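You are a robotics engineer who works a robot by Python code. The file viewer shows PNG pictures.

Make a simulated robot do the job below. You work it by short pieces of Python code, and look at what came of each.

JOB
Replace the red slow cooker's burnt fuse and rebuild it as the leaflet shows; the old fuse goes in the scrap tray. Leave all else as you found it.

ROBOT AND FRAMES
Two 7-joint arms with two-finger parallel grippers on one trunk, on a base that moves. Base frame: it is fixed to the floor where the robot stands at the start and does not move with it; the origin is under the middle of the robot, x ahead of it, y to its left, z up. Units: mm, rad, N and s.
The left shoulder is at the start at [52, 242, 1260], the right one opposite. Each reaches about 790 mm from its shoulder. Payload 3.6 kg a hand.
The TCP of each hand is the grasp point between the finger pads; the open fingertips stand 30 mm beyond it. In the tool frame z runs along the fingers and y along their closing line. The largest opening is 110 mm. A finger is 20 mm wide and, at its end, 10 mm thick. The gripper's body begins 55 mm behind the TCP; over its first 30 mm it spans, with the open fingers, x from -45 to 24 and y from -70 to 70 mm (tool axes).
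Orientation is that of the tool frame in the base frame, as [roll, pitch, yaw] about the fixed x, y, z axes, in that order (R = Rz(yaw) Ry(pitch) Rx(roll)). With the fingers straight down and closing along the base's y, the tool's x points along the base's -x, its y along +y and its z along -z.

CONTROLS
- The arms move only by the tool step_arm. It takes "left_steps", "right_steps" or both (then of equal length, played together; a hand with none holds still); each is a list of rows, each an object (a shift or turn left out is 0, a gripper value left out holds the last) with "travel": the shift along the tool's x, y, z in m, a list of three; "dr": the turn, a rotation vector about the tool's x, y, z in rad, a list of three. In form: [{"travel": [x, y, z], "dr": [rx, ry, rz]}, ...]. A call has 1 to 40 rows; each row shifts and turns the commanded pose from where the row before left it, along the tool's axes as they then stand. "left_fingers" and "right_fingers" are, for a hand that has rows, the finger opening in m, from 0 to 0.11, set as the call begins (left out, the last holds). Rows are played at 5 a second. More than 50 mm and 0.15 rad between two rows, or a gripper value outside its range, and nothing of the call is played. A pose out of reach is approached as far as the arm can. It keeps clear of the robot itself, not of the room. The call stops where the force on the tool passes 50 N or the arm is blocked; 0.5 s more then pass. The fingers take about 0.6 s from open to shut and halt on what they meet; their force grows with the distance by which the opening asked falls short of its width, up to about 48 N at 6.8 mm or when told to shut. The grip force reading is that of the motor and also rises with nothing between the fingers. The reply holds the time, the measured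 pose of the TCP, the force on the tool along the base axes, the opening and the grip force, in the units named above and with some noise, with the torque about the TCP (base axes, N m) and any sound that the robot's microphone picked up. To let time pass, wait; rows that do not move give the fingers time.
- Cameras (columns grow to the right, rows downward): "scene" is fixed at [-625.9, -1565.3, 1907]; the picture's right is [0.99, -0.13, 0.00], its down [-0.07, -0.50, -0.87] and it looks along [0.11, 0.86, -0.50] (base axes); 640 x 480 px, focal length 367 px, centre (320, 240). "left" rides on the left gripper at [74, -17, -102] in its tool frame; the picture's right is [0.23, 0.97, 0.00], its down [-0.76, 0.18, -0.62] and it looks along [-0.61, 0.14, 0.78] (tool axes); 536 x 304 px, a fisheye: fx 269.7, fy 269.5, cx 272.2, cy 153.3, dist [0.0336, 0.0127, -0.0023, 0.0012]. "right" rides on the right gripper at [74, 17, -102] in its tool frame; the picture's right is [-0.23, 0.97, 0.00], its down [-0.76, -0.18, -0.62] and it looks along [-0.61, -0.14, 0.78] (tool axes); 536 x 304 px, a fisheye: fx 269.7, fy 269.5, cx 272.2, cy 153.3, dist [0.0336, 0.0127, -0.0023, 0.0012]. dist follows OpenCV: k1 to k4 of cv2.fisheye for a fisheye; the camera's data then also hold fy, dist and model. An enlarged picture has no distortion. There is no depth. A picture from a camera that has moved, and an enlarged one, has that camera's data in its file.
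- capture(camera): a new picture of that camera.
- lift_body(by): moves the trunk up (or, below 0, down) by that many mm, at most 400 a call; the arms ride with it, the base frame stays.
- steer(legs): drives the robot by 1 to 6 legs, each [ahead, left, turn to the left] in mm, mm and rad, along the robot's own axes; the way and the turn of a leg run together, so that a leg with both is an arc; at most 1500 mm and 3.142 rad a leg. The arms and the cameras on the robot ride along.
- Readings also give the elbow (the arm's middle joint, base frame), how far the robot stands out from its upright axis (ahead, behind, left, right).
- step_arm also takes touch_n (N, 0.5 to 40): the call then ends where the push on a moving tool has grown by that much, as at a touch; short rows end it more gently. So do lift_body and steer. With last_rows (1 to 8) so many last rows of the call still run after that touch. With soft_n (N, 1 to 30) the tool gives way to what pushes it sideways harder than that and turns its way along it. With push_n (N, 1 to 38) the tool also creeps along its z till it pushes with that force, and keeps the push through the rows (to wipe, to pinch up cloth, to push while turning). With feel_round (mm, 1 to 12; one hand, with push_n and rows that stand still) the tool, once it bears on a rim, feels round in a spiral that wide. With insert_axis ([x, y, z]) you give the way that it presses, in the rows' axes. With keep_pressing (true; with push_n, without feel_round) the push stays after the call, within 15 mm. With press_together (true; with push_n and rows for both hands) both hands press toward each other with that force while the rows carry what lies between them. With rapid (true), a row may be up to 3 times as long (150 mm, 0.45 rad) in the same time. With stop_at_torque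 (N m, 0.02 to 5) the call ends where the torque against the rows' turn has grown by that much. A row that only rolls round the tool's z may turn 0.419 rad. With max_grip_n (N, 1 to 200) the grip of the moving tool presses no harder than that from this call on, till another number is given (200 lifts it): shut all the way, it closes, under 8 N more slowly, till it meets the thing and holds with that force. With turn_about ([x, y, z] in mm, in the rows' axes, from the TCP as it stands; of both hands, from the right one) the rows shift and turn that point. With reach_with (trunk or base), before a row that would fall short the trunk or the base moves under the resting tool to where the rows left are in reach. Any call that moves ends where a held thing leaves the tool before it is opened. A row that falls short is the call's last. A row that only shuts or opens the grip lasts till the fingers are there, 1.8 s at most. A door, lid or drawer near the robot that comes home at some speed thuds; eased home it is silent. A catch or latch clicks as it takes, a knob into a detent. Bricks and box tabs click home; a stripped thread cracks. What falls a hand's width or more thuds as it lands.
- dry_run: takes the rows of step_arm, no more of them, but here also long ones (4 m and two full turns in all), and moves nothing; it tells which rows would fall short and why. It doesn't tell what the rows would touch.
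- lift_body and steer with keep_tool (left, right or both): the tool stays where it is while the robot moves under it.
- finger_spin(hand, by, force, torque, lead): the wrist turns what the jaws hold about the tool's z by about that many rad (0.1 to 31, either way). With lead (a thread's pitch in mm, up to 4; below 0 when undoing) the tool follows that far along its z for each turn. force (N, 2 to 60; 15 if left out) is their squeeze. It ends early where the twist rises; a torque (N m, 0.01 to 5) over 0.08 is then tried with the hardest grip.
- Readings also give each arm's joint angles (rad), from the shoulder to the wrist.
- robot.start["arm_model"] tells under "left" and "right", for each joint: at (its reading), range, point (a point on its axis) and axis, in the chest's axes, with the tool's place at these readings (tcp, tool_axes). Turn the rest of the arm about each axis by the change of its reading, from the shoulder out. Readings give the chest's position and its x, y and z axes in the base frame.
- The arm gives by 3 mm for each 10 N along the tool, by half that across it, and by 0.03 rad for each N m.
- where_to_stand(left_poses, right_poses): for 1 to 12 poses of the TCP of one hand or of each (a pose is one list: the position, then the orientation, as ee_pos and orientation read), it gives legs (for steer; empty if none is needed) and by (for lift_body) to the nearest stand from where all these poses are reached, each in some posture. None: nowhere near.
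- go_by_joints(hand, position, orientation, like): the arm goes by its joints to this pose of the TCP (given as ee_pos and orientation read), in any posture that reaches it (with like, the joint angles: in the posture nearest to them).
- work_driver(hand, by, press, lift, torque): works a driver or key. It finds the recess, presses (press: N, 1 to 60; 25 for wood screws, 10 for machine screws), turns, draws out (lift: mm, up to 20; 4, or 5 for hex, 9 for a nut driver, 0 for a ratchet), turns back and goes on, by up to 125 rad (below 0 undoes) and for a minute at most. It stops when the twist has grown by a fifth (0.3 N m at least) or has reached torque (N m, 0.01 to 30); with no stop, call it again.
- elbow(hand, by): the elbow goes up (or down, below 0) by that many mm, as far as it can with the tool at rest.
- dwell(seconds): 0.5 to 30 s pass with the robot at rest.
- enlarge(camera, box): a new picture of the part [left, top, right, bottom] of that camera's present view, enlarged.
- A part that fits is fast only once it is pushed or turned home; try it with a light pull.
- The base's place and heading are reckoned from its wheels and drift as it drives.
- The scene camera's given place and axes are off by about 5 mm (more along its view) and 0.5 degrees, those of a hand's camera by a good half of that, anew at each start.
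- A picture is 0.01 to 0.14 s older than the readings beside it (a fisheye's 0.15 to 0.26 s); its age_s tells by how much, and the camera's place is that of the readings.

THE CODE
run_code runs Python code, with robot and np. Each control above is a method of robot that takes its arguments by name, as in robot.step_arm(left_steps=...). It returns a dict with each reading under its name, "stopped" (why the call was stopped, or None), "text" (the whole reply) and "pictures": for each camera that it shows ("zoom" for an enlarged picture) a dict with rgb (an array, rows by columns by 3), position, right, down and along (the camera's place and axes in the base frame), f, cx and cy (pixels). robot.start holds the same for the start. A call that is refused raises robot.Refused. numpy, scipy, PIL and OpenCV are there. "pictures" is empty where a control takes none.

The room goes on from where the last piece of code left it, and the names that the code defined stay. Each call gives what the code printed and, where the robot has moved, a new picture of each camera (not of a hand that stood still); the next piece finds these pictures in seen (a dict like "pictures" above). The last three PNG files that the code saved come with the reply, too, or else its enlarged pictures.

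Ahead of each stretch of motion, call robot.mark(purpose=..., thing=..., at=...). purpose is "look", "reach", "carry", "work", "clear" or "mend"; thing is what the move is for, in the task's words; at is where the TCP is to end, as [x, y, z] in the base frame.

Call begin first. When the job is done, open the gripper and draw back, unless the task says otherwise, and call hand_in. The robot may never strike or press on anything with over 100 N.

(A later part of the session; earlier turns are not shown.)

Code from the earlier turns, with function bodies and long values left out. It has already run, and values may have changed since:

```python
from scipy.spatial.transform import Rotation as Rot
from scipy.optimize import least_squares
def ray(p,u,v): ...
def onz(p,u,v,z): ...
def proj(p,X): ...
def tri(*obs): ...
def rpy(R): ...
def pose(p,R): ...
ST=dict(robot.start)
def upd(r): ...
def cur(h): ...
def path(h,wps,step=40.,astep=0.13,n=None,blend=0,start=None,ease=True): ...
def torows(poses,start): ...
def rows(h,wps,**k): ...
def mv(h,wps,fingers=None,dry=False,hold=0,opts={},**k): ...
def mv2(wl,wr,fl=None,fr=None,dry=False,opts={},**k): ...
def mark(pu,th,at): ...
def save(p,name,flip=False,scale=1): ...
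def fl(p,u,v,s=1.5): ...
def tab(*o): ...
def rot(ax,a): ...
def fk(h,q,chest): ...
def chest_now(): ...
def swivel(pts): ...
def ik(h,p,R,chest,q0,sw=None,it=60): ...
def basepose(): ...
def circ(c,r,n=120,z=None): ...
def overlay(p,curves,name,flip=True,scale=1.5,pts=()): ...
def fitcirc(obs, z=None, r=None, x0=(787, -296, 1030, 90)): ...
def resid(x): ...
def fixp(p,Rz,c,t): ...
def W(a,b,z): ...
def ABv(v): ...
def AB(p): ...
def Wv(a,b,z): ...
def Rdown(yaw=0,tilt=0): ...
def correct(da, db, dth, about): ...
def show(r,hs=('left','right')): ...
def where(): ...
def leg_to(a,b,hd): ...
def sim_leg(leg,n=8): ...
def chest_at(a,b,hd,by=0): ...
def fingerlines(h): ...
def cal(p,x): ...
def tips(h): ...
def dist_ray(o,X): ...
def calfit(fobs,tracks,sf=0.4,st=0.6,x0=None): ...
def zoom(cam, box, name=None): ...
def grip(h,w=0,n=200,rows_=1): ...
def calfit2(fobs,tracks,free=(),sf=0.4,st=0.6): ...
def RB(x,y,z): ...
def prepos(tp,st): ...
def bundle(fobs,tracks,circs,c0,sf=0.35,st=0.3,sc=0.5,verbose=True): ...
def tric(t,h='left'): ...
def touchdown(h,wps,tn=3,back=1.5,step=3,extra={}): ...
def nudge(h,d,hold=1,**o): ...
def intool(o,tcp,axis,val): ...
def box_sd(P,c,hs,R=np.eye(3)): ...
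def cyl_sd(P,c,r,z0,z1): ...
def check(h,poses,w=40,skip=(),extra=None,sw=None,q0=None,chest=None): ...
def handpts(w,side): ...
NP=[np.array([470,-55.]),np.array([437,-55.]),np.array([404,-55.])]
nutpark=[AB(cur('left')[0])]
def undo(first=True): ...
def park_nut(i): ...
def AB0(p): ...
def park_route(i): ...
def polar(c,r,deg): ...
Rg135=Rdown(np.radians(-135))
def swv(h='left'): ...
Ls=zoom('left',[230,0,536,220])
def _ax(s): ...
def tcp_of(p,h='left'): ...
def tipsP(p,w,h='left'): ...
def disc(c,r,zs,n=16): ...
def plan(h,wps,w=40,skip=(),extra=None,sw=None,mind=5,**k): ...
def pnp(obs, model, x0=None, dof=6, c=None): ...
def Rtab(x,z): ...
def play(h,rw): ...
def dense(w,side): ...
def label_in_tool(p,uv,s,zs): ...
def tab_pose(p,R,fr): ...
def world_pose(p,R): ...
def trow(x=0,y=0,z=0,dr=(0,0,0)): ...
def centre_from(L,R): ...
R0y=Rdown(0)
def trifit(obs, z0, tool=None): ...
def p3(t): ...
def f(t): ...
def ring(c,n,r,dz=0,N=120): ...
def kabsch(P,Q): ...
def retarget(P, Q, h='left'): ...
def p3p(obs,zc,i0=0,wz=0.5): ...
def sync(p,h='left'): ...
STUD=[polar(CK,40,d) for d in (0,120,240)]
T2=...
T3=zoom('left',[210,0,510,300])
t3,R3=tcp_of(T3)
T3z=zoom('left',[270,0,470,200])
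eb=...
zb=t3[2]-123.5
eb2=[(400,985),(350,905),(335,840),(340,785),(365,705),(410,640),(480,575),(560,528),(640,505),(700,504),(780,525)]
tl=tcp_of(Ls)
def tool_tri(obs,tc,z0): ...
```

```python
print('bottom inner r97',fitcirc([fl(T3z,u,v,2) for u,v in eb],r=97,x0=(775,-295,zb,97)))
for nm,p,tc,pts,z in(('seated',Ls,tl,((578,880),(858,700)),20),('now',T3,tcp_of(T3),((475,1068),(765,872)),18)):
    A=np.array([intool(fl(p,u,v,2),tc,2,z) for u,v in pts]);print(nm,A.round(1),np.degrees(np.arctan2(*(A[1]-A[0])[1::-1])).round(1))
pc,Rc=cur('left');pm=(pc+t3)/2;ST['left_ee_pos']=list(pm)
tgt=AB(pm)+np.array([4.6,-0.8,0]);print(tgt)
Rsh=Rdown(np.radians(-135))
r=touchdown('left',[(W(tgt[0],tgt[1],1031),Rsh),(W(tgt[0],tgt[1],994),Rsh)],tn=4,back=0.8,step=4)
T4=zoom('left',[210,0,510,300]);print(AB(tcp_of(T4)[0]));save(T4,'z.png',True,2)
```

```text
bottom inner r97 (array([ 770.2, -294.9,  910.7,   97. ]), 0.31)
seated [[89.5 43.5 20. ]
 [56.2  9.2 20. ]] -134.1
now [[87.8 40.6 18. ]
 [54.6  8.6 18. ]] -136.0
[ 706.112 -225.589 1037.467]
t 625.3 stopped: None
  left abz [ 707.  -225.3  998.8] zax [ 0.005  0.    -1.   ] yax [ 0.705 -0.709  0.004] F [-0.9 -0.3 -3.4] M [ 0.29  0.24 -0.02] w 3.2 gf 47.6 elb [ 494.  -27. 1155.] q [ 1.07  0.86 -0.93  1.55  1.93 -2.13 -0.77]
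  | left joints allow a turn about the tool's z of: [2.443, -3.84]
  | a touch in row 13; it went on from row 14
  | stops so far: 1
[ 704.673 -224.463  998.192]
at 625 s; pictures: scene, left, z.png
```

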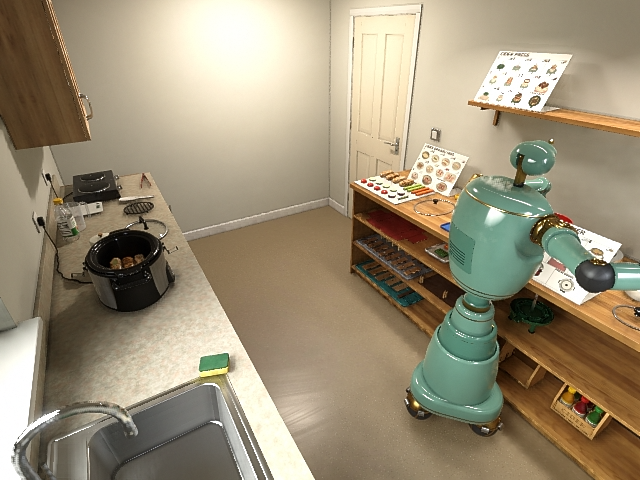

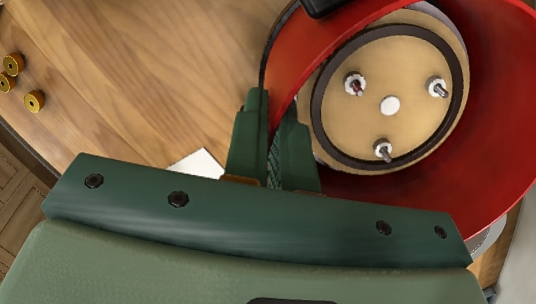

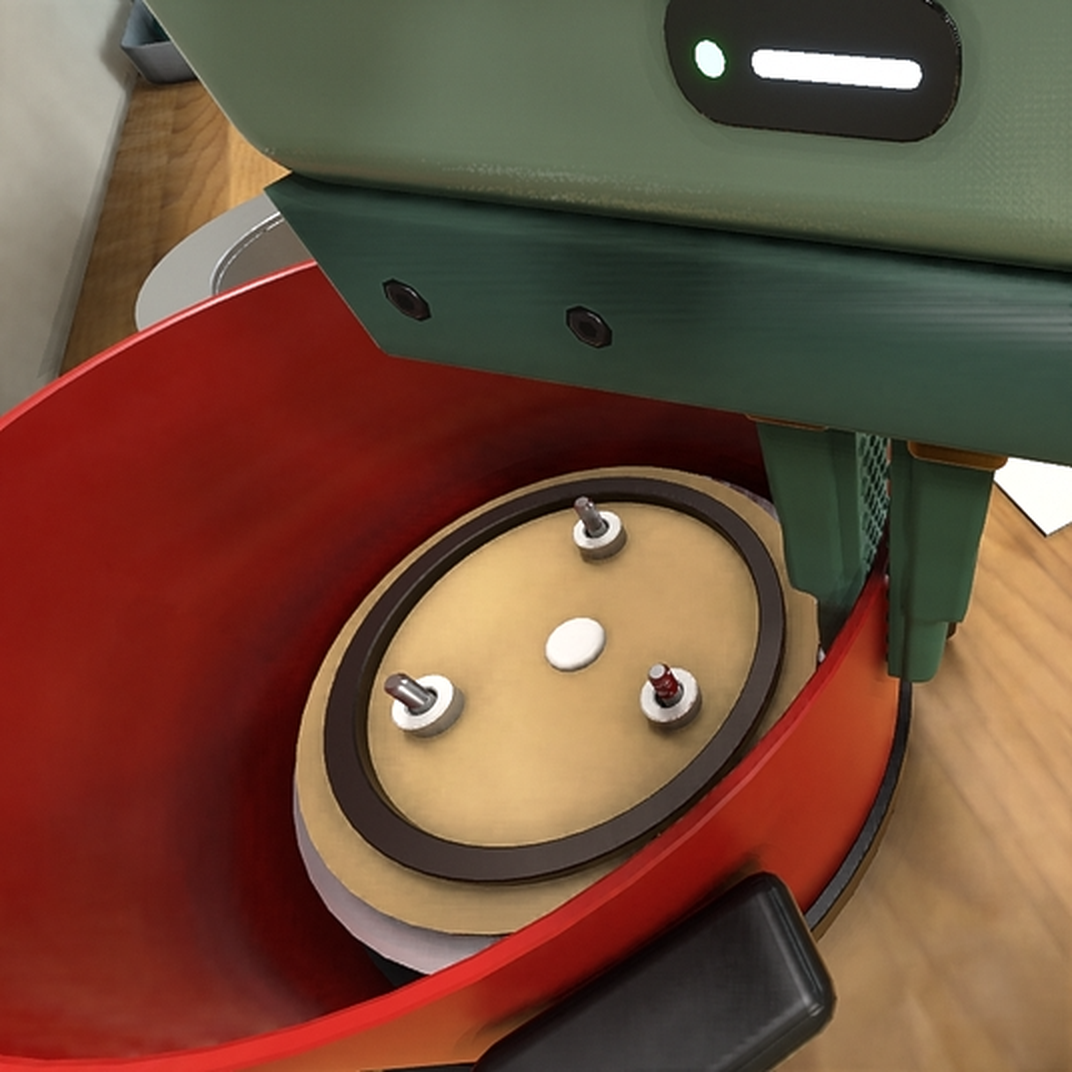

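```python
print('studs',tool_tri([fl(T4,u,v,2) for u,v in((659,668),(393,680),(582,500))],tcp_of(T4),56),trifit([fl(T4,u,v,2) for u,v in((659,668),(393,680),(582,500))],941.5)[:2])
a0=AB(cur('left')[0])
wps=[(W(706,-225,1055),Rg135),(W(719,-479,1055),Rg135),(W(719,-479,943.5),Rg135)]
print(swv())
for sw in(-0.45,-0.2,0,0.3,0.6):
    ps,st=path('left',wps,blend=20);check('left',ps,45,('cooker','stack'),None,sw)
    q,e,pts=ik('left',*ps[0],chest_now(),np.array(ST['left_joint angles']),sw,it=30);q2,e,pts2=ik('left',*ps[-1],chest_now(),q,sw,it=60);print('  elbow start',AB(pts[3]).round(),'end',AB(pts2[3]).round())
```

```text
studs (array([ 0.5, 98.1, 55.5]), array([-75.8,  44.2, 164.4]), array([-0.02,  0.17, -0.15])) (array([ 774.5, -293.6,  943.1]), array([ 120.6,    0.5, -119.6]))
-0.3733610591403287
clear: {'leaflet/arm': (-30, 11)} of 12 sw -0.45 qend [ 1.28  0.11 -1.19  0.8   1.66 -1.86 -0.83]
  elbow start [ 498.  -32. 1152.] end [ 528. -262. 1157.]
clear: {'leaflet/arm': (-12, 11)} of 12 sw -0.2 qend [ 1.37  0.13 -1.43  0.8   1.83 -1.73 -0.85]
  elbow start [ 505.  -17. 1197.] end [ 536. -259. 1178.]
clear: {'leaflet/arm': (3, 11)} of 12 sw 0 qend [ 1.45  0.14 -1.63  0.8   1.97 -1.63 -0.88]
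  elbow start [ 510.  -14. 1235.] end [ 540. -260. 1196.]
clear: {'leaflet/arm': (22, 11)} of 12 sw 0.3 qend [ 1.56  0.11 -1.92  0.8   2.18 -1.47 -0.95]
  elbow start [ 515.  -23. 1291.] end [ 543. -266. 1221.]
clear: {'leaflet/arm': (37, 11)} of 12 sw 0.6 qend [ 1.66  0.06 -2.21  0.8   2.42 -1.33 -1.04]
  elbow start [ 519.  -48. 1342.] end [ 542. -279. 1245.]
at 625 s; pictures: none, as the robot has not moved
```

```python
wps=[(W(706,-225,1070),Rg135),(W(719,-479,1070),Rg135)]
ok=plan('left',wps,45,skip=('cooker','stack'),blend=25,sw=-0.5);print(ok)
if ok:
    mark('clear','shell',W(706,-225,1070))
    grip('left',24)
    mark('reach','liner',W(719,-479,943.5))
    r=mv('left',wps,blend=25,fingers=46)
    print(swv())
    r=upd(robot.elbow(hand='left',by=85));show(r,('left',));print(swv())
    N1=zoom('left',[230,0,430,200]);
    cl=(783.2,-544.5)
    overlay(N1,[circ((*cl,941.5),106),circ((*cl,941.5),78.7)]+[circ((*polar(cl,40,d),864.5),3.75,20) for d in(0,120,240)],'o.png',scale=2)
```

```text
clear: {'leaflet/arm': (29, 8)} of 10 sw -0.5 qend [ 1.44  0.15 -1.08  0.95  1.93 -2.25 -0.54]
10 every row is in reach
True
t 625.9 stopped: None
  left abz [ 707.5 -225.5  998.6] zax [ 0.004  0.002 -1.   ] yax [ 0.705 -0.709  0.002] F [-0.4  0.1  0.5] M [ 0.01 -0.    0.01] w 24.3 gf 0.1 elb [ 497.  -27. 1151.] q [ 1.08  0.86 -0.93  1.55  1.93 -2.14 -0.77]
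  | left joints allow a turn about the tool's z of: [2.443, -3.84]
  | stops so far: 1
t 628.4 stopped: None
  left abz [ 716.9 -478.8 1068.3] zax [ 0.001  0.003 -1.   ] yax [ 0.709 -0.705 -0.002] F [0.  0.1 0.3] M [ 0.02 -0.03 -0.06] w 46.1 gf 0.1 elb [ 544. -255. 1209.] q [ 1.44  0.15 -1.1   0.95  1.93 -2.24 -0.54]
  | left joints allow a turn about the tool's z of: [2.443, -4.014]
  | stops so far: 1
-0.480770825825571
t 629.7 stopped: None
  left abz [ 716.9 -479.1 1068.6] zax [ 0.003  0.001 -1.   ] yax [ 0.71  -0.704  0.002] F [ 0.2  0.  -0.1] M [0.05 0.01 0.04] w 46.1 gf 0.1 elb [ 552. -247. 1288.] q [ 1.75  0.19 -1.81  0.95  2.31 -1.74 -0.77]
  | stops so far: 1
0.24019475275729305
at 630 s; pictures: scene, left, o.png
```

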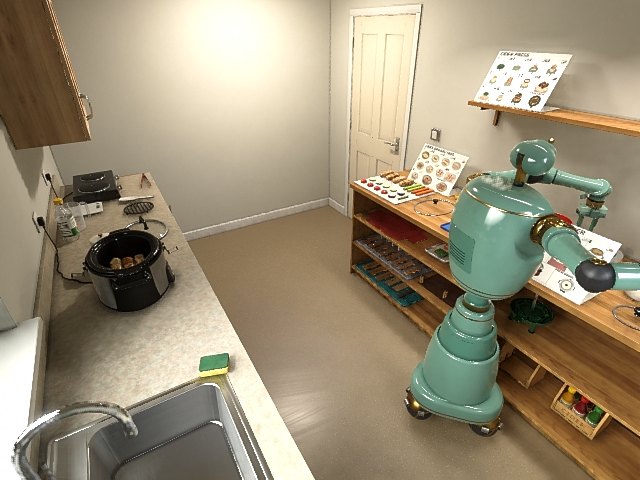

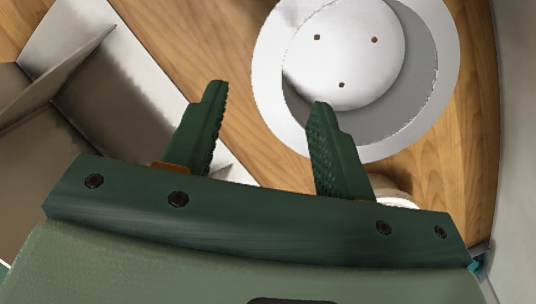

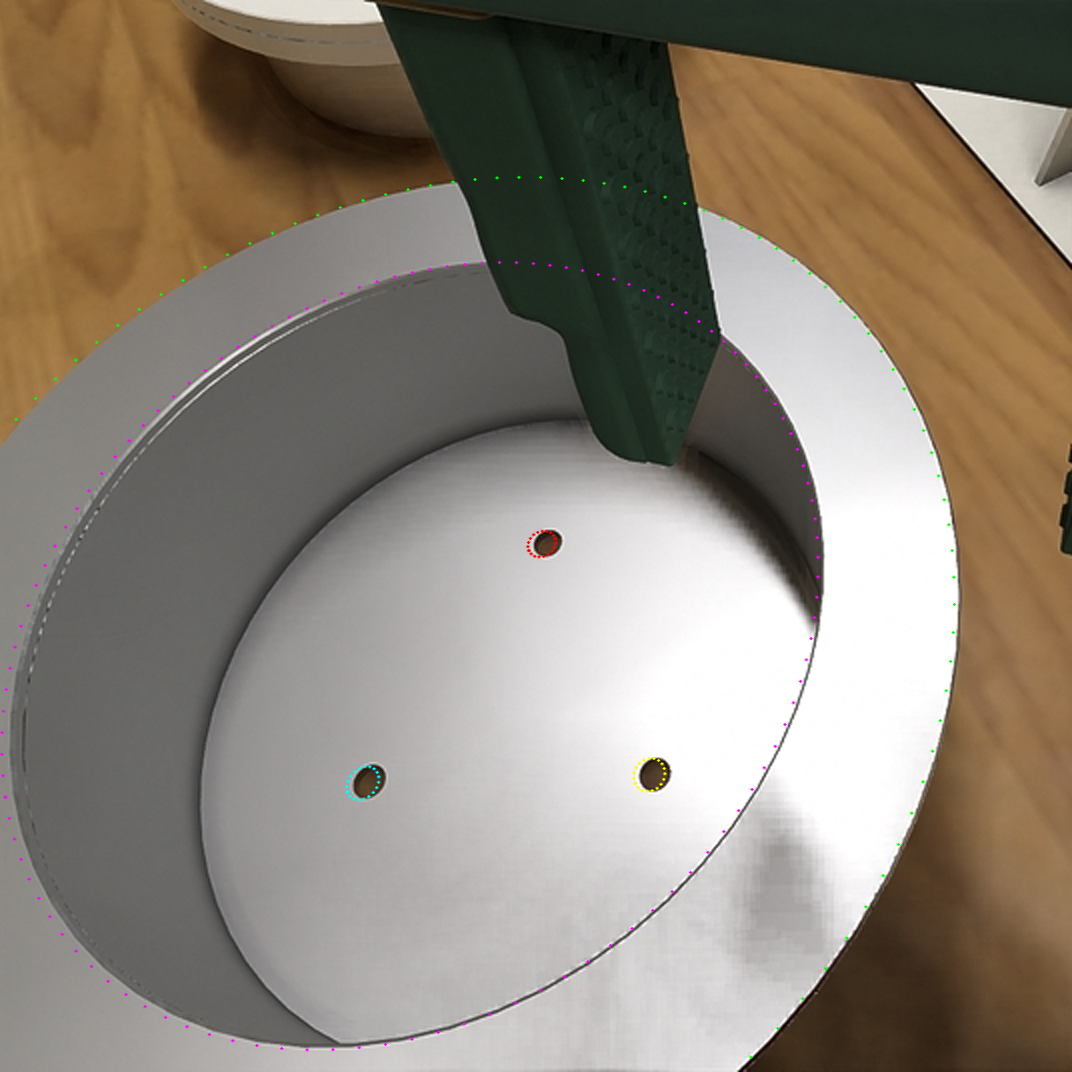

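```python
g=(717.6,-479.3)
r=mv('left',[(W(*g,990),Rg135)],step=30);print(swv())
wps=[(W(*g,943.5),Rg135)]
ok=plan('left',wps,46,skip=('stack',),step=20,mind=12)
if ok:
    r=mv('left',wps,step=20,hold=1);print(swv())
    r=grip('left',0,200,rows_=2)
    N2=zoom('left',[270,0,470,200]);print(AB(tcp_of(N2)[0]));save(N2,'z.png',True,2)
```

```text
t 631.1 stopped: None
  left abz [ 718.7 -481.6  990.8] zax [-0.002  0.003 -1.   ] yax [ 0.705 -0.71  -0.004] F [0.4 0.2 0.4] M [-0.02 -0.    0.  ] w 46.1 gf 0.0 elb [ 545. -256. 1245.] q [ 1.62  0.15 -1.84  0.88  2.2  -1.6  -0.86]
  | left joints allow a turn about the tool's z of: [2.269, -4.189]
  | stops so far: 1
0.2426037661583582
clear: {'leaflet/arm': (18, 3)} of 4 sw 0.24 qend [ 1.54  0.12 -1.86  0.79  2.14 -1.51 -0.94]
4 every row is in reach
t 632.3 stopped: None
  left abz [ 716.1 -479.2  942.9] zax [-0.001 -0.005 -1.   ] yax [ 0.709 -0.705  0.003] F [ 0.1 -0.1 -0.1] M [-0.   -0.01  0.  ] w 46.1 gf 0.0 elb [ 544. -259. 1220.] q [ 1.55  0.13 -1.89  0.83  2.15 -1.49 -0.92]
  | left joints allow a turn about the tool's z of: [2.094, -4.189]
  | stops so far: 1
0.26633009545488084
t 633.0 stopped: None
  left abz [ 718.3 -478.4  943.6] zax [-0.001 -0.005 -1.   ] yax [ 0.709 -0.705  0.003] F [-1.7  0.7  1.1] M [-0.04 -0.3   0.  ] w 26.2 gf 48.0 elb [ 541. -260. 1219.] q [ 1.55  0.13 -1.88  0.83  2.15 -1.49 -0.92]
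  | left joints allow a turn about the tool's z of: [2.094, -4.189]
  | stops so far: 1
[ 717.67  -476.818  942.419]
at 633 s; pictures: scene, left, z.png
```

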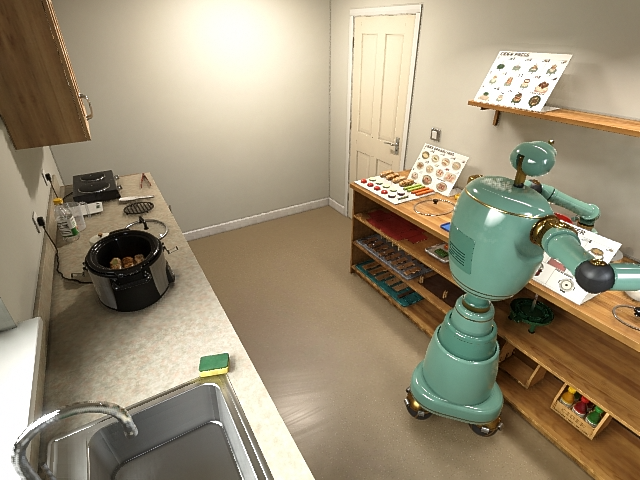

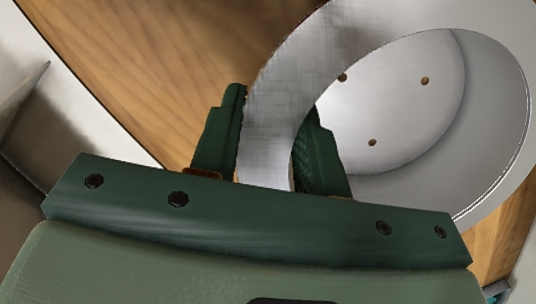

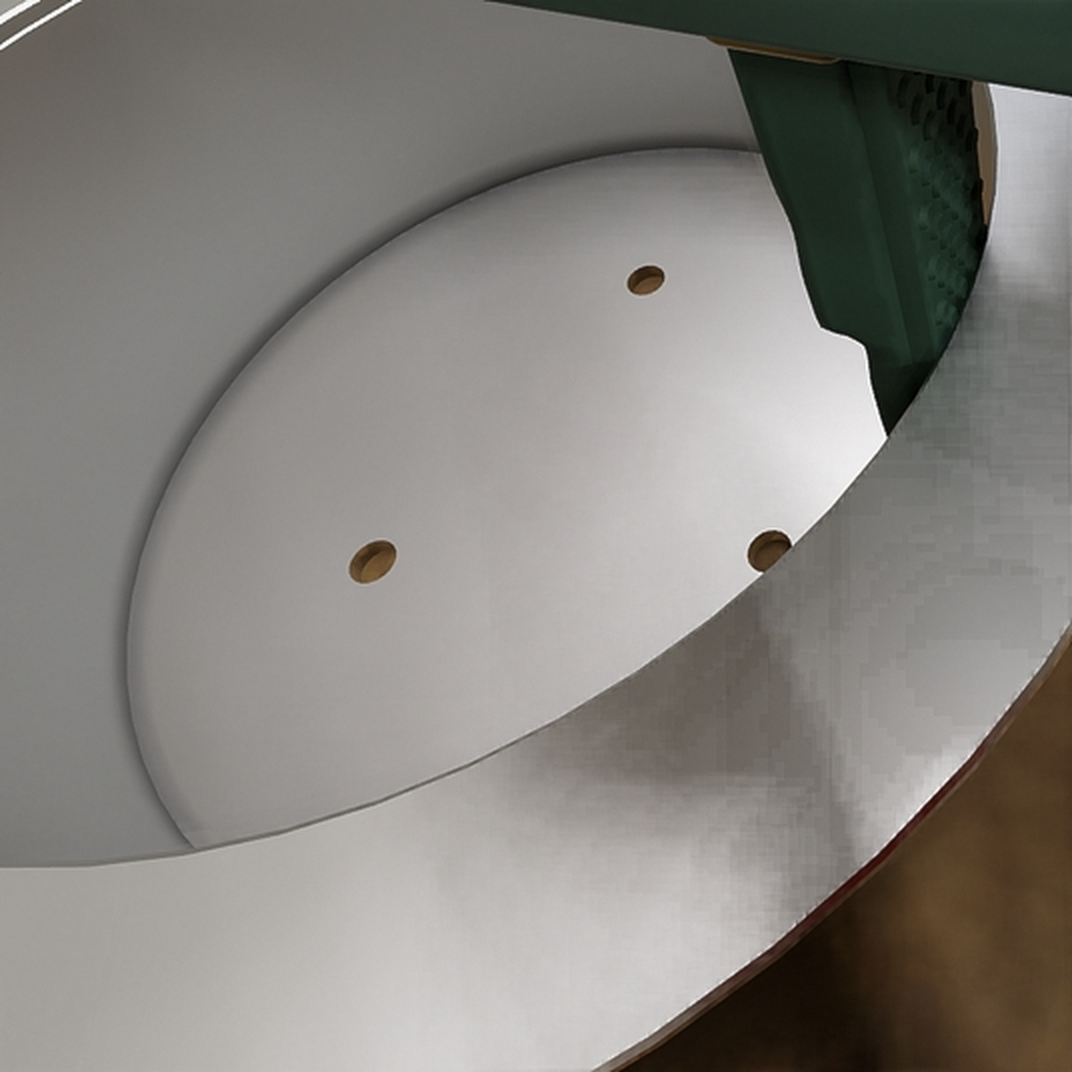

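```python
print('holes',tool_tri([fl(N2,u,v,2) for u,v in((770,551),(373,562),(646,280))],tcp_of(N2),79))
ex=np.vstack([disc((0,92),106,(2,),24),disc((0,92),82,(40,82),24)])
g=(710.3,-229.0)
wps=[(W(717.6,-478.5,1125),Rg135),(W(*g,1125),Rg135),(W(*g,1030),Rg135)]
ok=plan('left',wps,27,extra=ex,blend=30,skip=('cooker','stack'),step=32,mind=8);print(ok)
if ok:
    mark('carry','liner',W(*g,1011))
    r=mv('left',wps,blend=30,step=32,hold=2)
    N3=zoom('left',[270,0,470,200]);print(AB(tcp_of(N3)[0]));overlay(N3,[circ((*s,941.5),2,20) for s in STUD],'o.png',scale=2)
```

```text
holes (array([ 0.4, 91.1, 79.3]), array([-74.7,  45.4, 165.4]), array([ 0.05,  0.06, -0.11]))
clear: {'leaflet/arm': (32, 0)} of 18 sw 0.26 qend [ 1.84  0.91 -1.97  1.55  2.16 -1.57 -0.98]
18 every row is in reach
True
t 637.1 stopped: None
  left abz [ 708.8 -229.3 1029.9] zax [-0.003  0.005 -1.   ] yax [ 0.707 -0.707 -0.006] F [-0.  -0.1 -2.8] M [0.17 0.19 0.  ] w 26.2 gf 47.6 elb [ 514.  -23. 1275.] q [ 1.74  0.92 -1.83  1.54  2.12 -1.65 -0.94]
  | left joints allow a turn about the tool's z of: [2.094, -4.189]
  | stops so far: 1
[ 708.083 -229.225 1028.677]
at 637 s; pictures: scene, left, o.png
```

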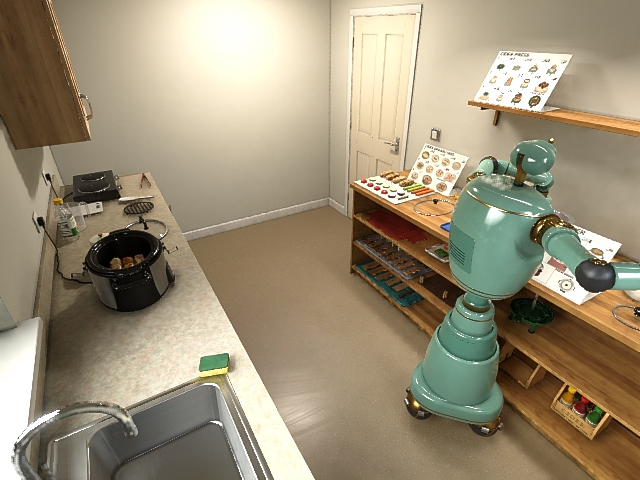

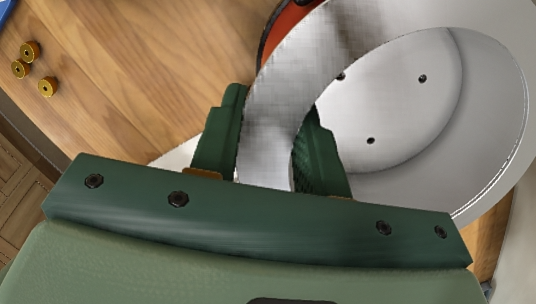

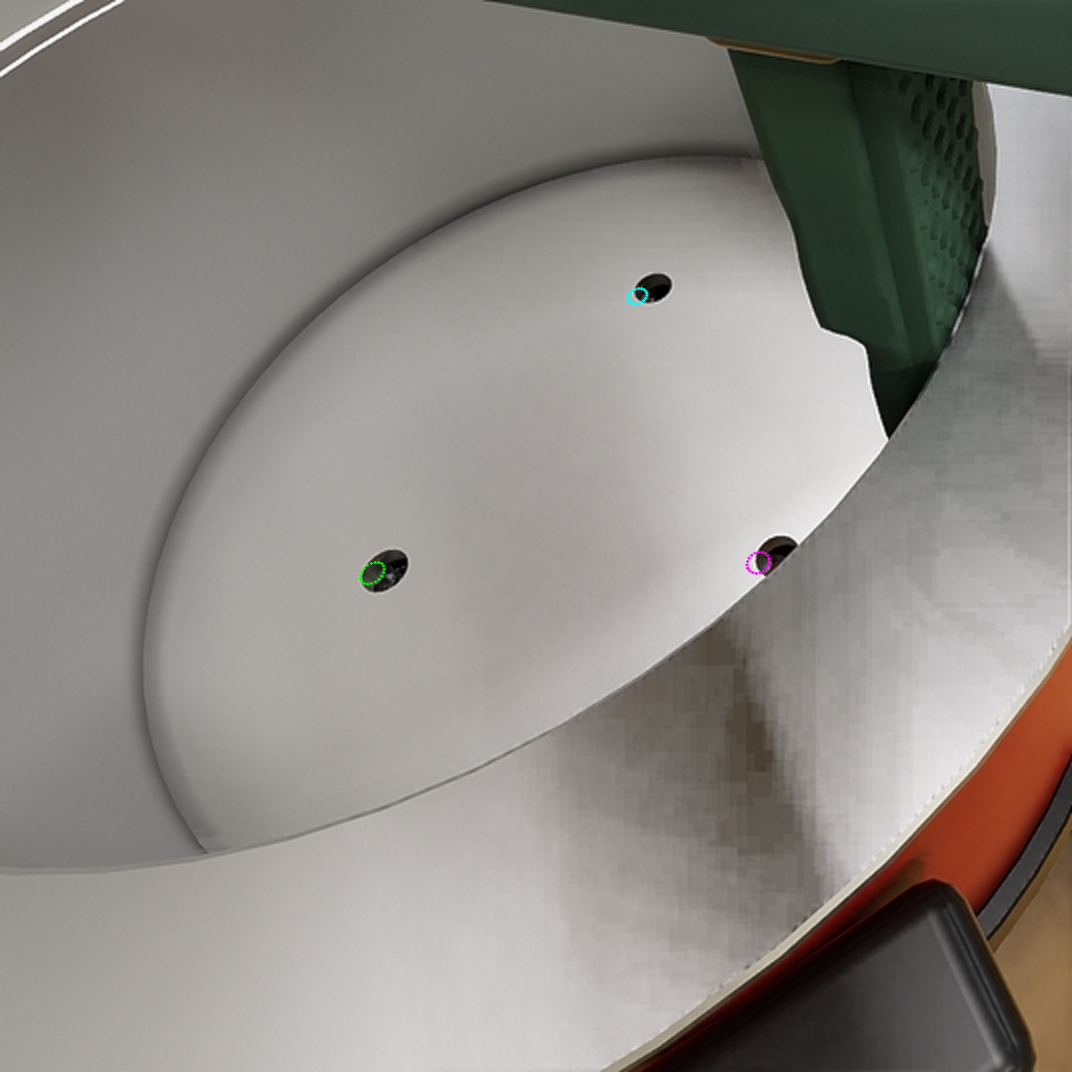

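```python
N3a=zoom('left',[392,48,452,108]);N3b=zoom('left',[340,110,400,170])
overlay(N3a,[circ((*s,941.5),1.8,20) for s in STUD],'a.png',scale=1.5);overlay(N3b,[circ((*s,941.5),1.8,20) for s in STUD],'b.png',scale=1.5)
# pose of liner: rigid model from N2, rotated about the grip
t2=tcp_of(N2);M2=np.array([intool(fl(N2,u,v,2),t2,2,79.3) for u,v in((770,551),(373,562),(646,280))])
obs=[fl(N3,u,v,2) for u,v in((778,556),(385,571),(653,288))];t3=tcp_of(N3)
def fsag(x):
    M=(M2-[0,0,2])@Rot.from_rotvec(x[:3]).as_matrix().T+[0,0,2]+np.array([0,0,x[3]]);out=[]
    for X,o in zip(M,obs):
        O,d=ray(*o);v=t3[0]+t3[1]@X-O;out+=list(v-d*(v@d))
    return out+[0.5*x[3]]
s=least_squares(fsag,np.zeros(4),x_scale=[.01,.01,.01,1]);print(np.degrees(s.x[:3]).round(2),s.x[3],np.abs(s.fun).max())
M3=(M2-[0,0,2])@Rot.from_rotvec(s.x[:3]).as_matrix().T+[0,0,2+s.x[3]];P=np.array([AB(t3[0]+t3[1]@X) for X in M3]);print(P.round(1),P.mean(0))
```

```text
[ 1.01  0.04 -0.22] 0.029218914210860533 0.0361318524828107
[[ 751.6 -256.9  948. ]
 [ 811.7 -291.5  946.2]
 [ 751.6 -326.1  946.7]] [ 771.642 -291.486  946.961]
at 637 s; pictures: a.png, b.png
```

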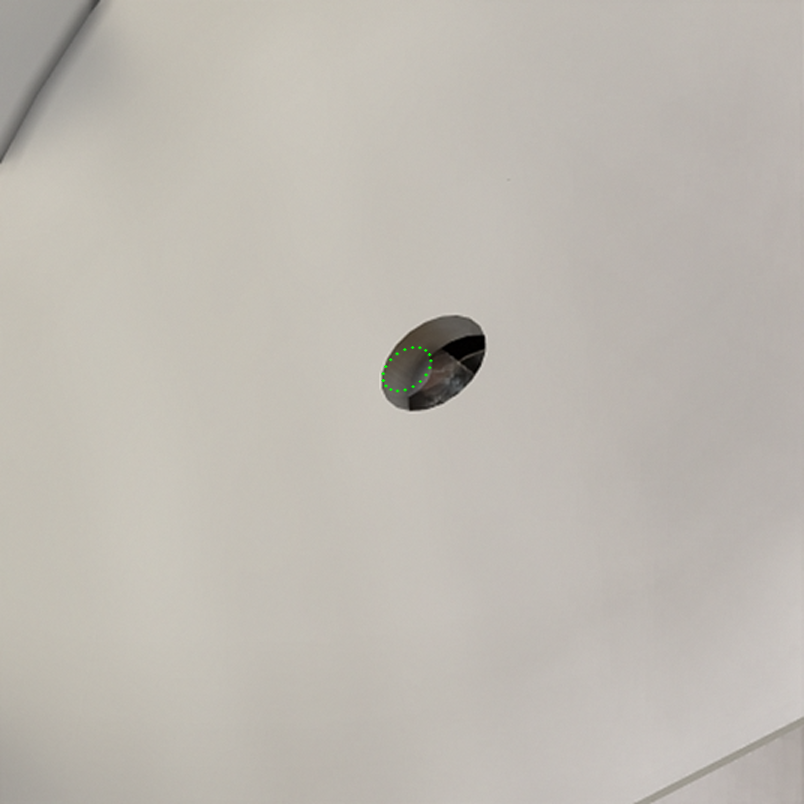

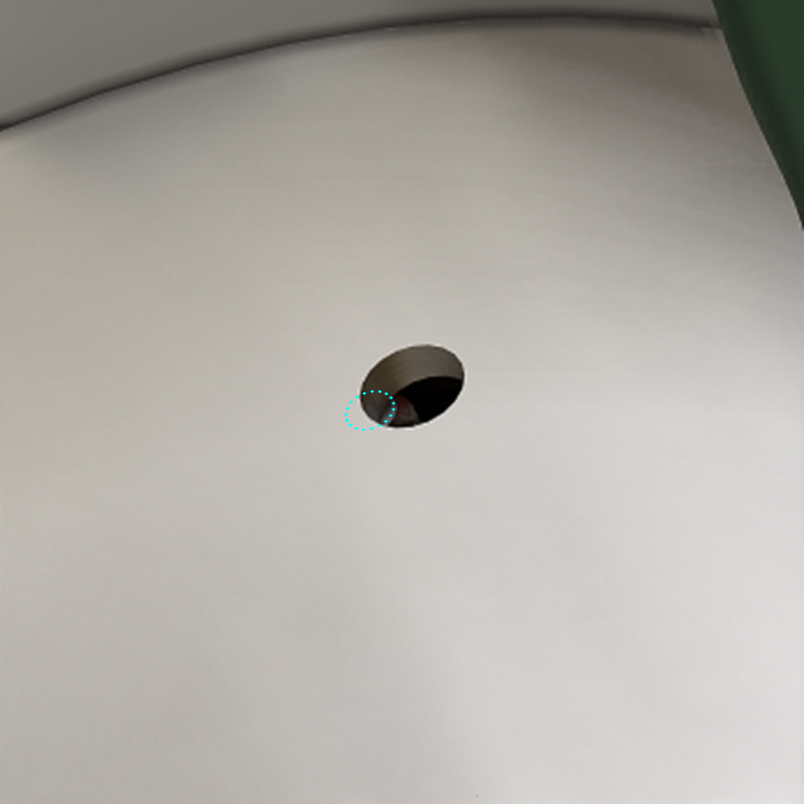

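```python
sync(N3)
Q=np.array([[*STUD[1],948.2],[*STUD[0],948.2],[*STUD[2],948.2]])
pT,RT=retarget(P,Q);print(AB(pT))
r=touchdown('left',[(pT,RT),(pT-np.array([0,0,21.]),RT)],tn=5,back=0.8,step=3)
N4=zoom('left',[270,0,470,200]);print(AB(tcp_of(N4)[0]));overlay(N4,[circ((*s,941.5),2,20) for s in STUD],'o.png',scale=2)
```

```text
turn deg [-1.09 -1.06  0.02]
[ 710.23  -231.632 1027.529]
t 639.8 stopped: stopped in row 11 (left hand): the force on the tool changed by as much as was asked; the commanded pose now lies on the row's line, as far along as the tool got
  left abz [ 711.  -231.  1011.5] zax [ 0.023 -0.019 -1.   ] yax [ 0.708 -0.706  0.03 ] F [-0.6 -0.5 -1.3] M [0.13 0.2  0.  ] w 26.2 gf 48.3 elb [ 511.  -22. 1267.] q [ 1.7   0.93 -1.84  1.55  2.06 -1.56 -0.97]
  | left joints allow a turn about the tool's z of: [2.094, -4.189]
  | stops so far: 1
  | stopped in row 11 (left hand): the force on the tool changed by as much as was asked; the commanded pose now lies on the row's line, as far along as the tool got
[ 710.788 -231.331 1010.619]
at 640 s; pictures: scene, left, o.png
```

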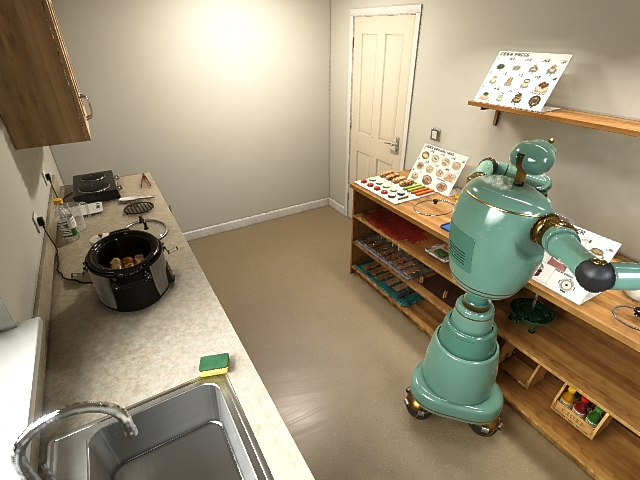

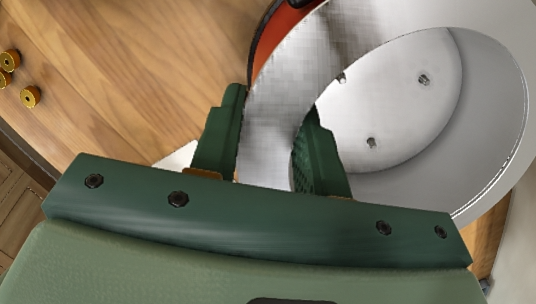

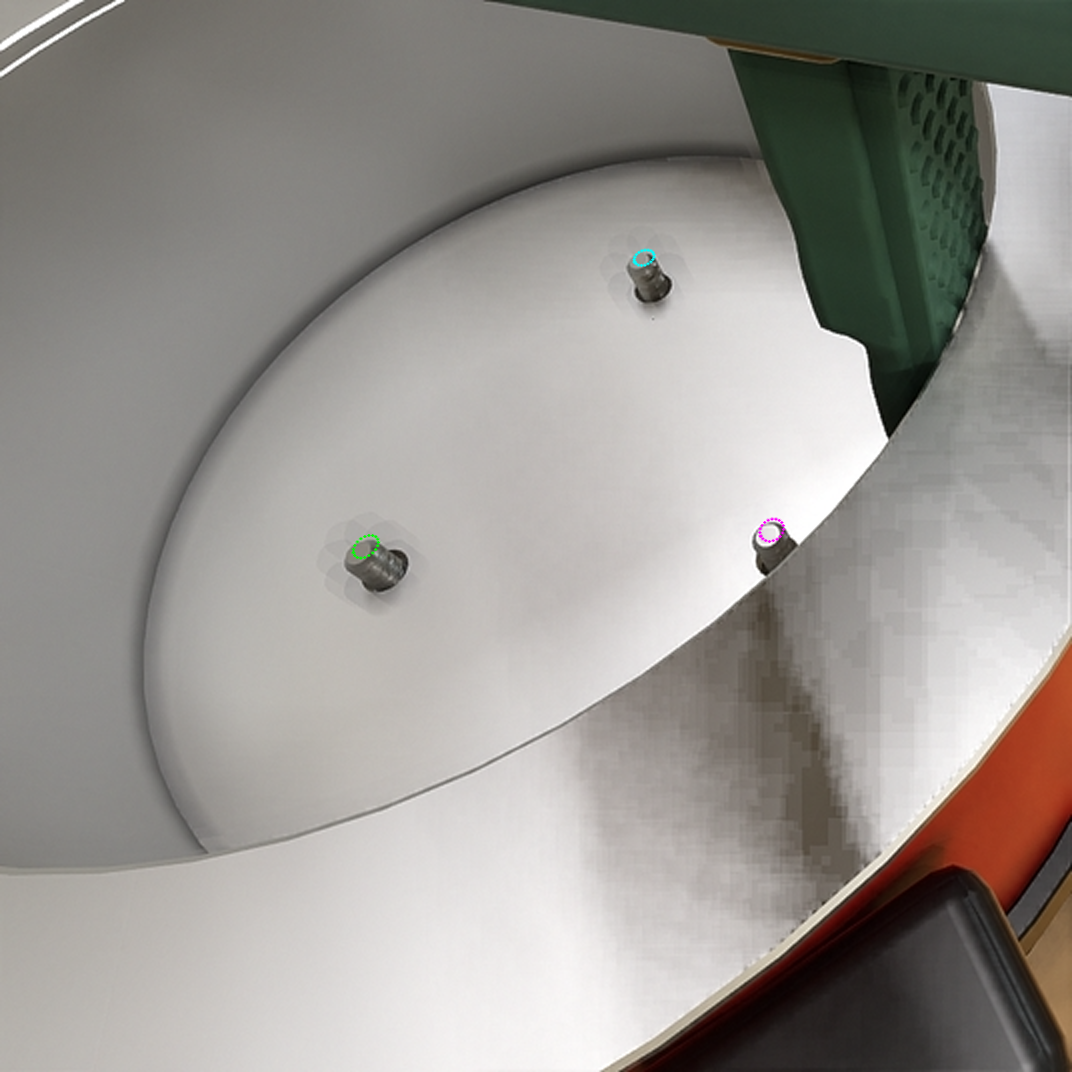

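```python
print(trifit([fl(N4,u,v,2) for u,v in((769,532),(360,550),(643,259))],941.5)[:2])
print(nutpark,NP)
a0=AB(cur('left')[0])
wps=[(W(a0[0],a0[1],1065),Rg135),(W(630,-165,1095),Rdown(-1.3)),(W(525,-110,1075),Rdown(-0.35)),(W(485,-102,965),Rdown(0.0)),(W(452.7,-102.2,922),Rdown(0.0))]
ok=plan('left',wps,44,blend=30,skip=('cooker',),astep=0.14);print(ok)
```

```text
(array([ 775.8, -294.8,  942.1]), array([ 120.1,   -0. , -120.4]))
[array([469.741, -54.788, 891.9  ]), array([435.917, -56.31 , 893.5  ]), array([ 452.718, -102.215,  896.2  ])] [array([470., -55.]), array([437., -55.]), array([ 452., -102.])]
clear: {'leaflet/hand': (56, 8), 'pot/hand': (28, 18)} of 21 sw 0.2 qend [ 5.31  1.36 -5.83  2.41  1.45 -1.49  1.52]
21 every row is in reach
True
at 640 s; pictures: scene
```

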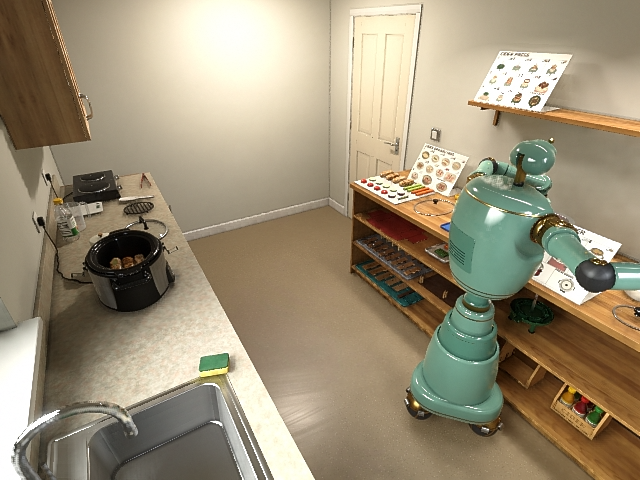

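```python
mark('clear','liner',W(a0[0],a0[1],1065))
grip('left',42)
mark('reach','thumb nut',W(452.7,-102.2,894))
r=mv('left',wps,blend=30,astep=0.14,hold=2)
U1=zoom('left',[170,0,400,200]);print(AB(tcp_of(U1)[0]))
overlay(U1,[circ((*n[:2],874),12.5,40) for n in nutpark],'o.png',scale=2)
```

```text
t 640.5 stopped: None
  left abz [ 711.3 -231.3 1011.1] zax [ 0.02  -0.018 -1.   ] yax [ 0.707 -0.707  0.027] F [0.4 0.1 0.2] M [-0.01  0.02 -0.01] w 42.3 gf 0.0 elb [ 511.  -22. 1267.] q [ 1.7   0.92 -1.84  1.54  2.06 -1.56 -0.98]
  | left joints allow a turn about the tool's z of: [2.094, -4.189]
  | stops so far: 1
t 645.2 stopped: None
  left abz [ 453.2 -102.   921.1] zax [ 0.003  0.001 -1.   ] yax [0.005 1.    0.001] F [-0.1  0.3  0. ] M [0. 0. 0.] w 42.3 gf 0.0 elb [ 329.  124. 1249.] q [ 1.6   1.67 -2.21  2.4   1.4  -1.32  1.53]
  | left joints allow a turn about the tool's z of: [4.538, -1.396]
  | stops so far: 1
[ 452.541 -102.023  921.264]
at 645 s; pictures: scene, left, o.png
```

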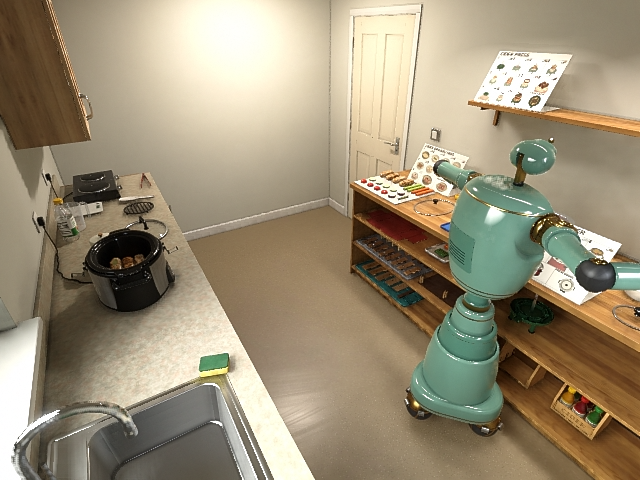

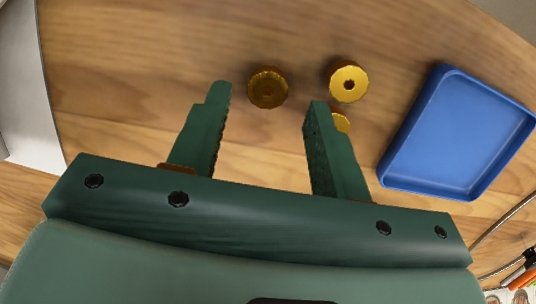

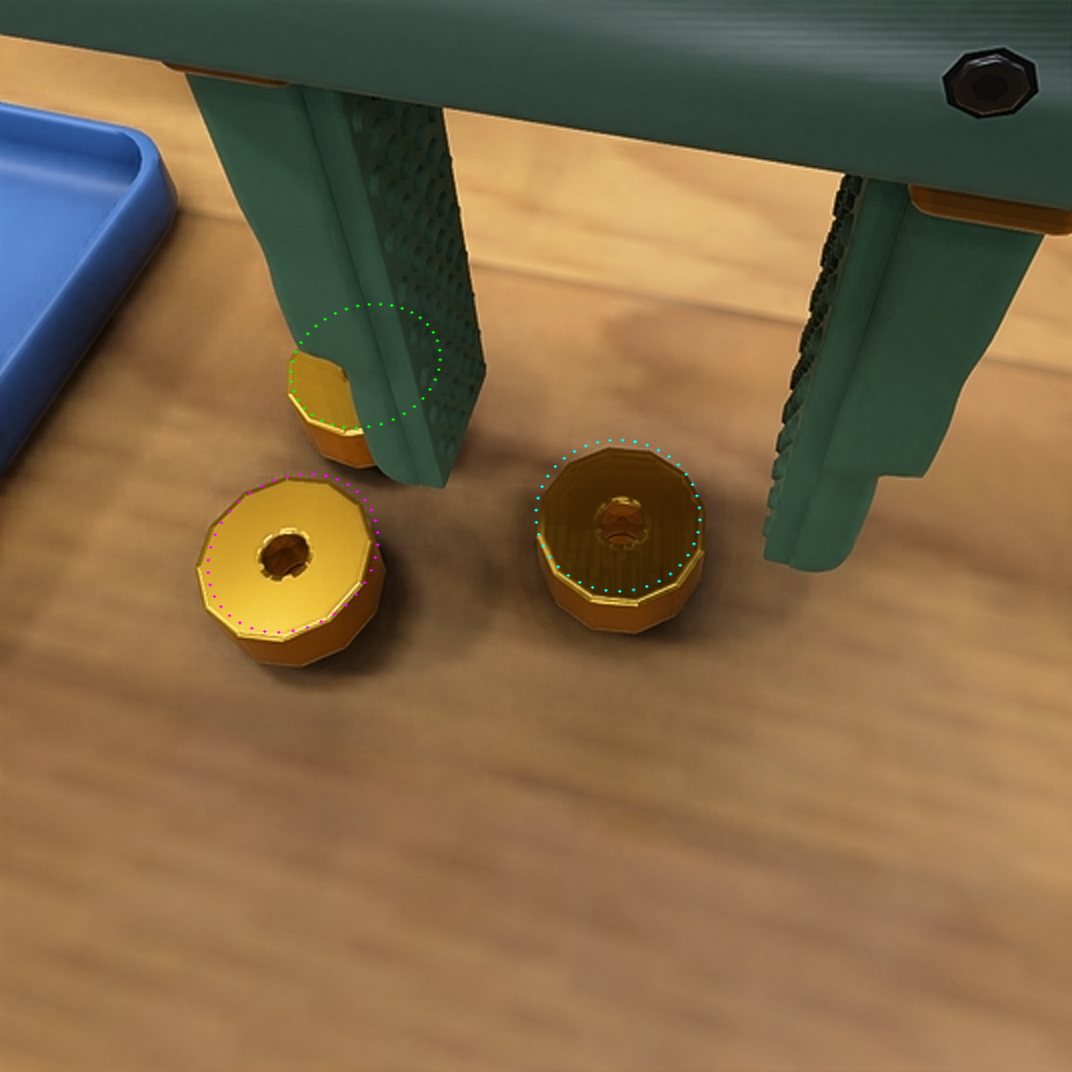

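```python
n2=AB(onz(*fl(U1,622,523,2),874));n1=AB(onz(*fl(U1,286,555,2),874));print(n2,n1)
pm=(cur('left')[0]+tcp_of(U1)[0])/2;ST['left_ee_pos']=list(pm)
r=mv('left',[(W(n2[0],n2[1],895),R0y)],step=12,fingers=36,hold=1)
r=grip('left',0,25,rows_=2)
U2=zoom('left',[220,50,320,150]);print(AB(tcp_of(U2)[0]));save(U2,'z.png',True,2)
```

```text
[ 451.088 -103.215  874.   ] [434.823 -55.565 874.   ]
t 646.4 stopped: None
  left abz [ 451.3 -102.4  893.6] zax [ 0.004 -0.001 -1.   ] yax [-0.005  1.    -0.001] F [-0.1  0.3 -0.5] M [-0.01 -0.02 -0.01] w 36.3 gf 0.0 elb [ 348.  115. 1247.] q [ 1.55  1.6  -2.26  2.35  1.28 -1.21  1.57]
  | left joints allow a turn about the tool's z of: [4.538, -1.396]
  | stops so far: 1
t 647.6 stopped: None
  left abz [ 451.8 -102.7  893.5] zax [ 0.002 -0.001 -1.   ] yax [-0.005  1.    -0.001] F [-0.3  0.6 -0.5] M [-0.02 -0.   -0.03] w 23.3 gf 22.5 elb [ 349.  115. 1245.] q [ 1.55  1.6  -2.26  2.35  1.28 -1.21  1.58]
  | left joints allow a turn about the tool's z of: [4.538, -1.396]
  | stops so far: 1
[ 451.261 -102.676  894.354]
at 648 s; pictures: scene, left, z.png
```

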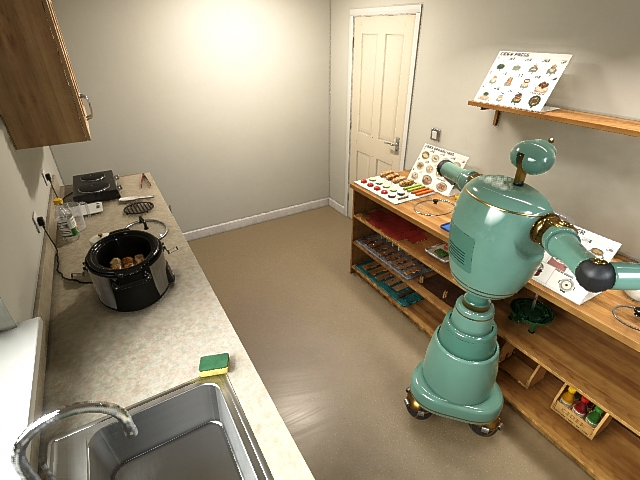

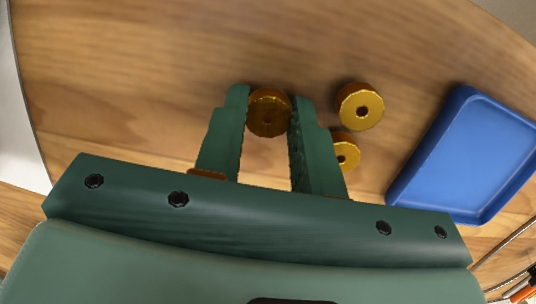

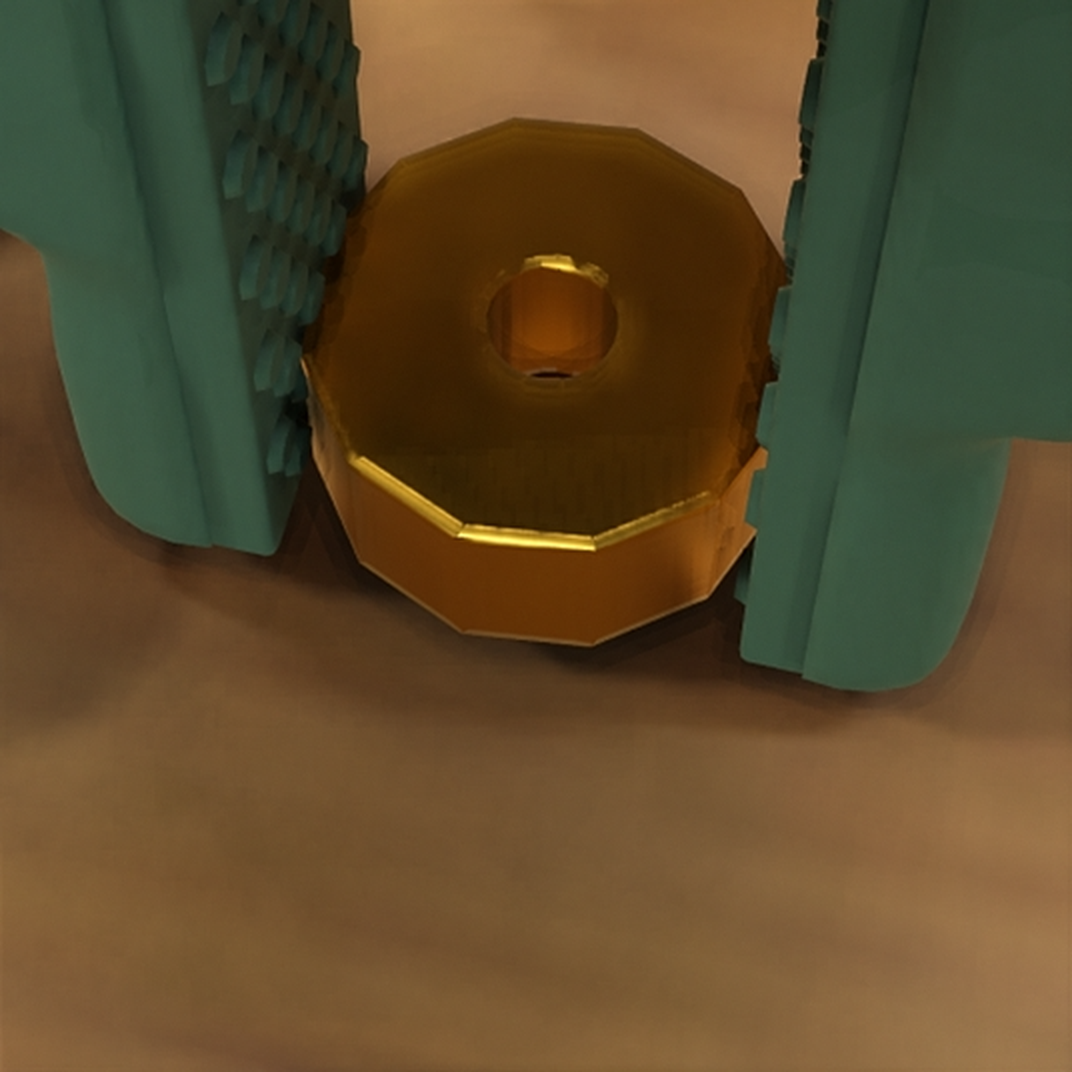

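```python
nt=intool(fl(U2,552,320,2),tcp_of(U2),2,20);print('nut in tool',nt)
CK=np.array([775.4,-295.1]);STUD=[polar(CK,40,d) for d in (0,120,240)]
def nut_in(s,yaw=0,z=1010):
    a0=AB(cur('left')[0]);Ry=Rdown(yaw)
    return [(W(a0[0]+3,a0[1],925),R0y),(W(488,a0[1]*0.6-40,970),R0y),(W(530,-110,1075),R0y),(W(640,-170,1092),Rdown(yaw/2)),(W(s[0]-10,s[1]+8,1075),Ry),(W(*s,1050),Ry),(W(*s,z),Ry)]
wps=nut_in(STUD[0])
ok=plan('left',wps,24,blend=35,skip=('cooker',));print(ok)
if ok:
    mark('carry','thumb nut',W(*STUD[0],969))
    r=mv('left',wps,blend=35,hold=2);print(swv())
    V1=zoom('left',[180,0,380,200]);print(AB(tcp_of(V1)[0]))
    overlay(V1,[circ((*s,942),2,20) for s in STUD],'o.png',scale=2)
```

```text
nut in tool [-1.445  0.221 20.   ]
clear: {'pot/hand': (30, 1), 'stack/hand': (53, 15)} of 16 sw 0.44 qend [-1.47  2.76  1.11  0.63  2.42 -1.58  0.97]
16 every row is in reach
True
t 651.3 stopped: None
  left abz [ 816.5 -297.  1010. ] zax [-0.004  0.002 -1.   ] yax [0.004 1.    0.002] F [ 0.1 -0.7 -0.8] M [ 0.   -0.02 -0.02] w 23.2 gf 23.0 elb [ 557. -175. 1230.] q [ 1.55  0.42 -1.55  0.65  2.08 -1.78  1.09]
  | left joints allow a turn about the tool's z of: [4.014, -1.92]
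  | stops so far: 1
-0.011165897087186167
[ 814.755 -296.271 1009.8  ]
at 651 s; pictures: scene, left, o.png
```

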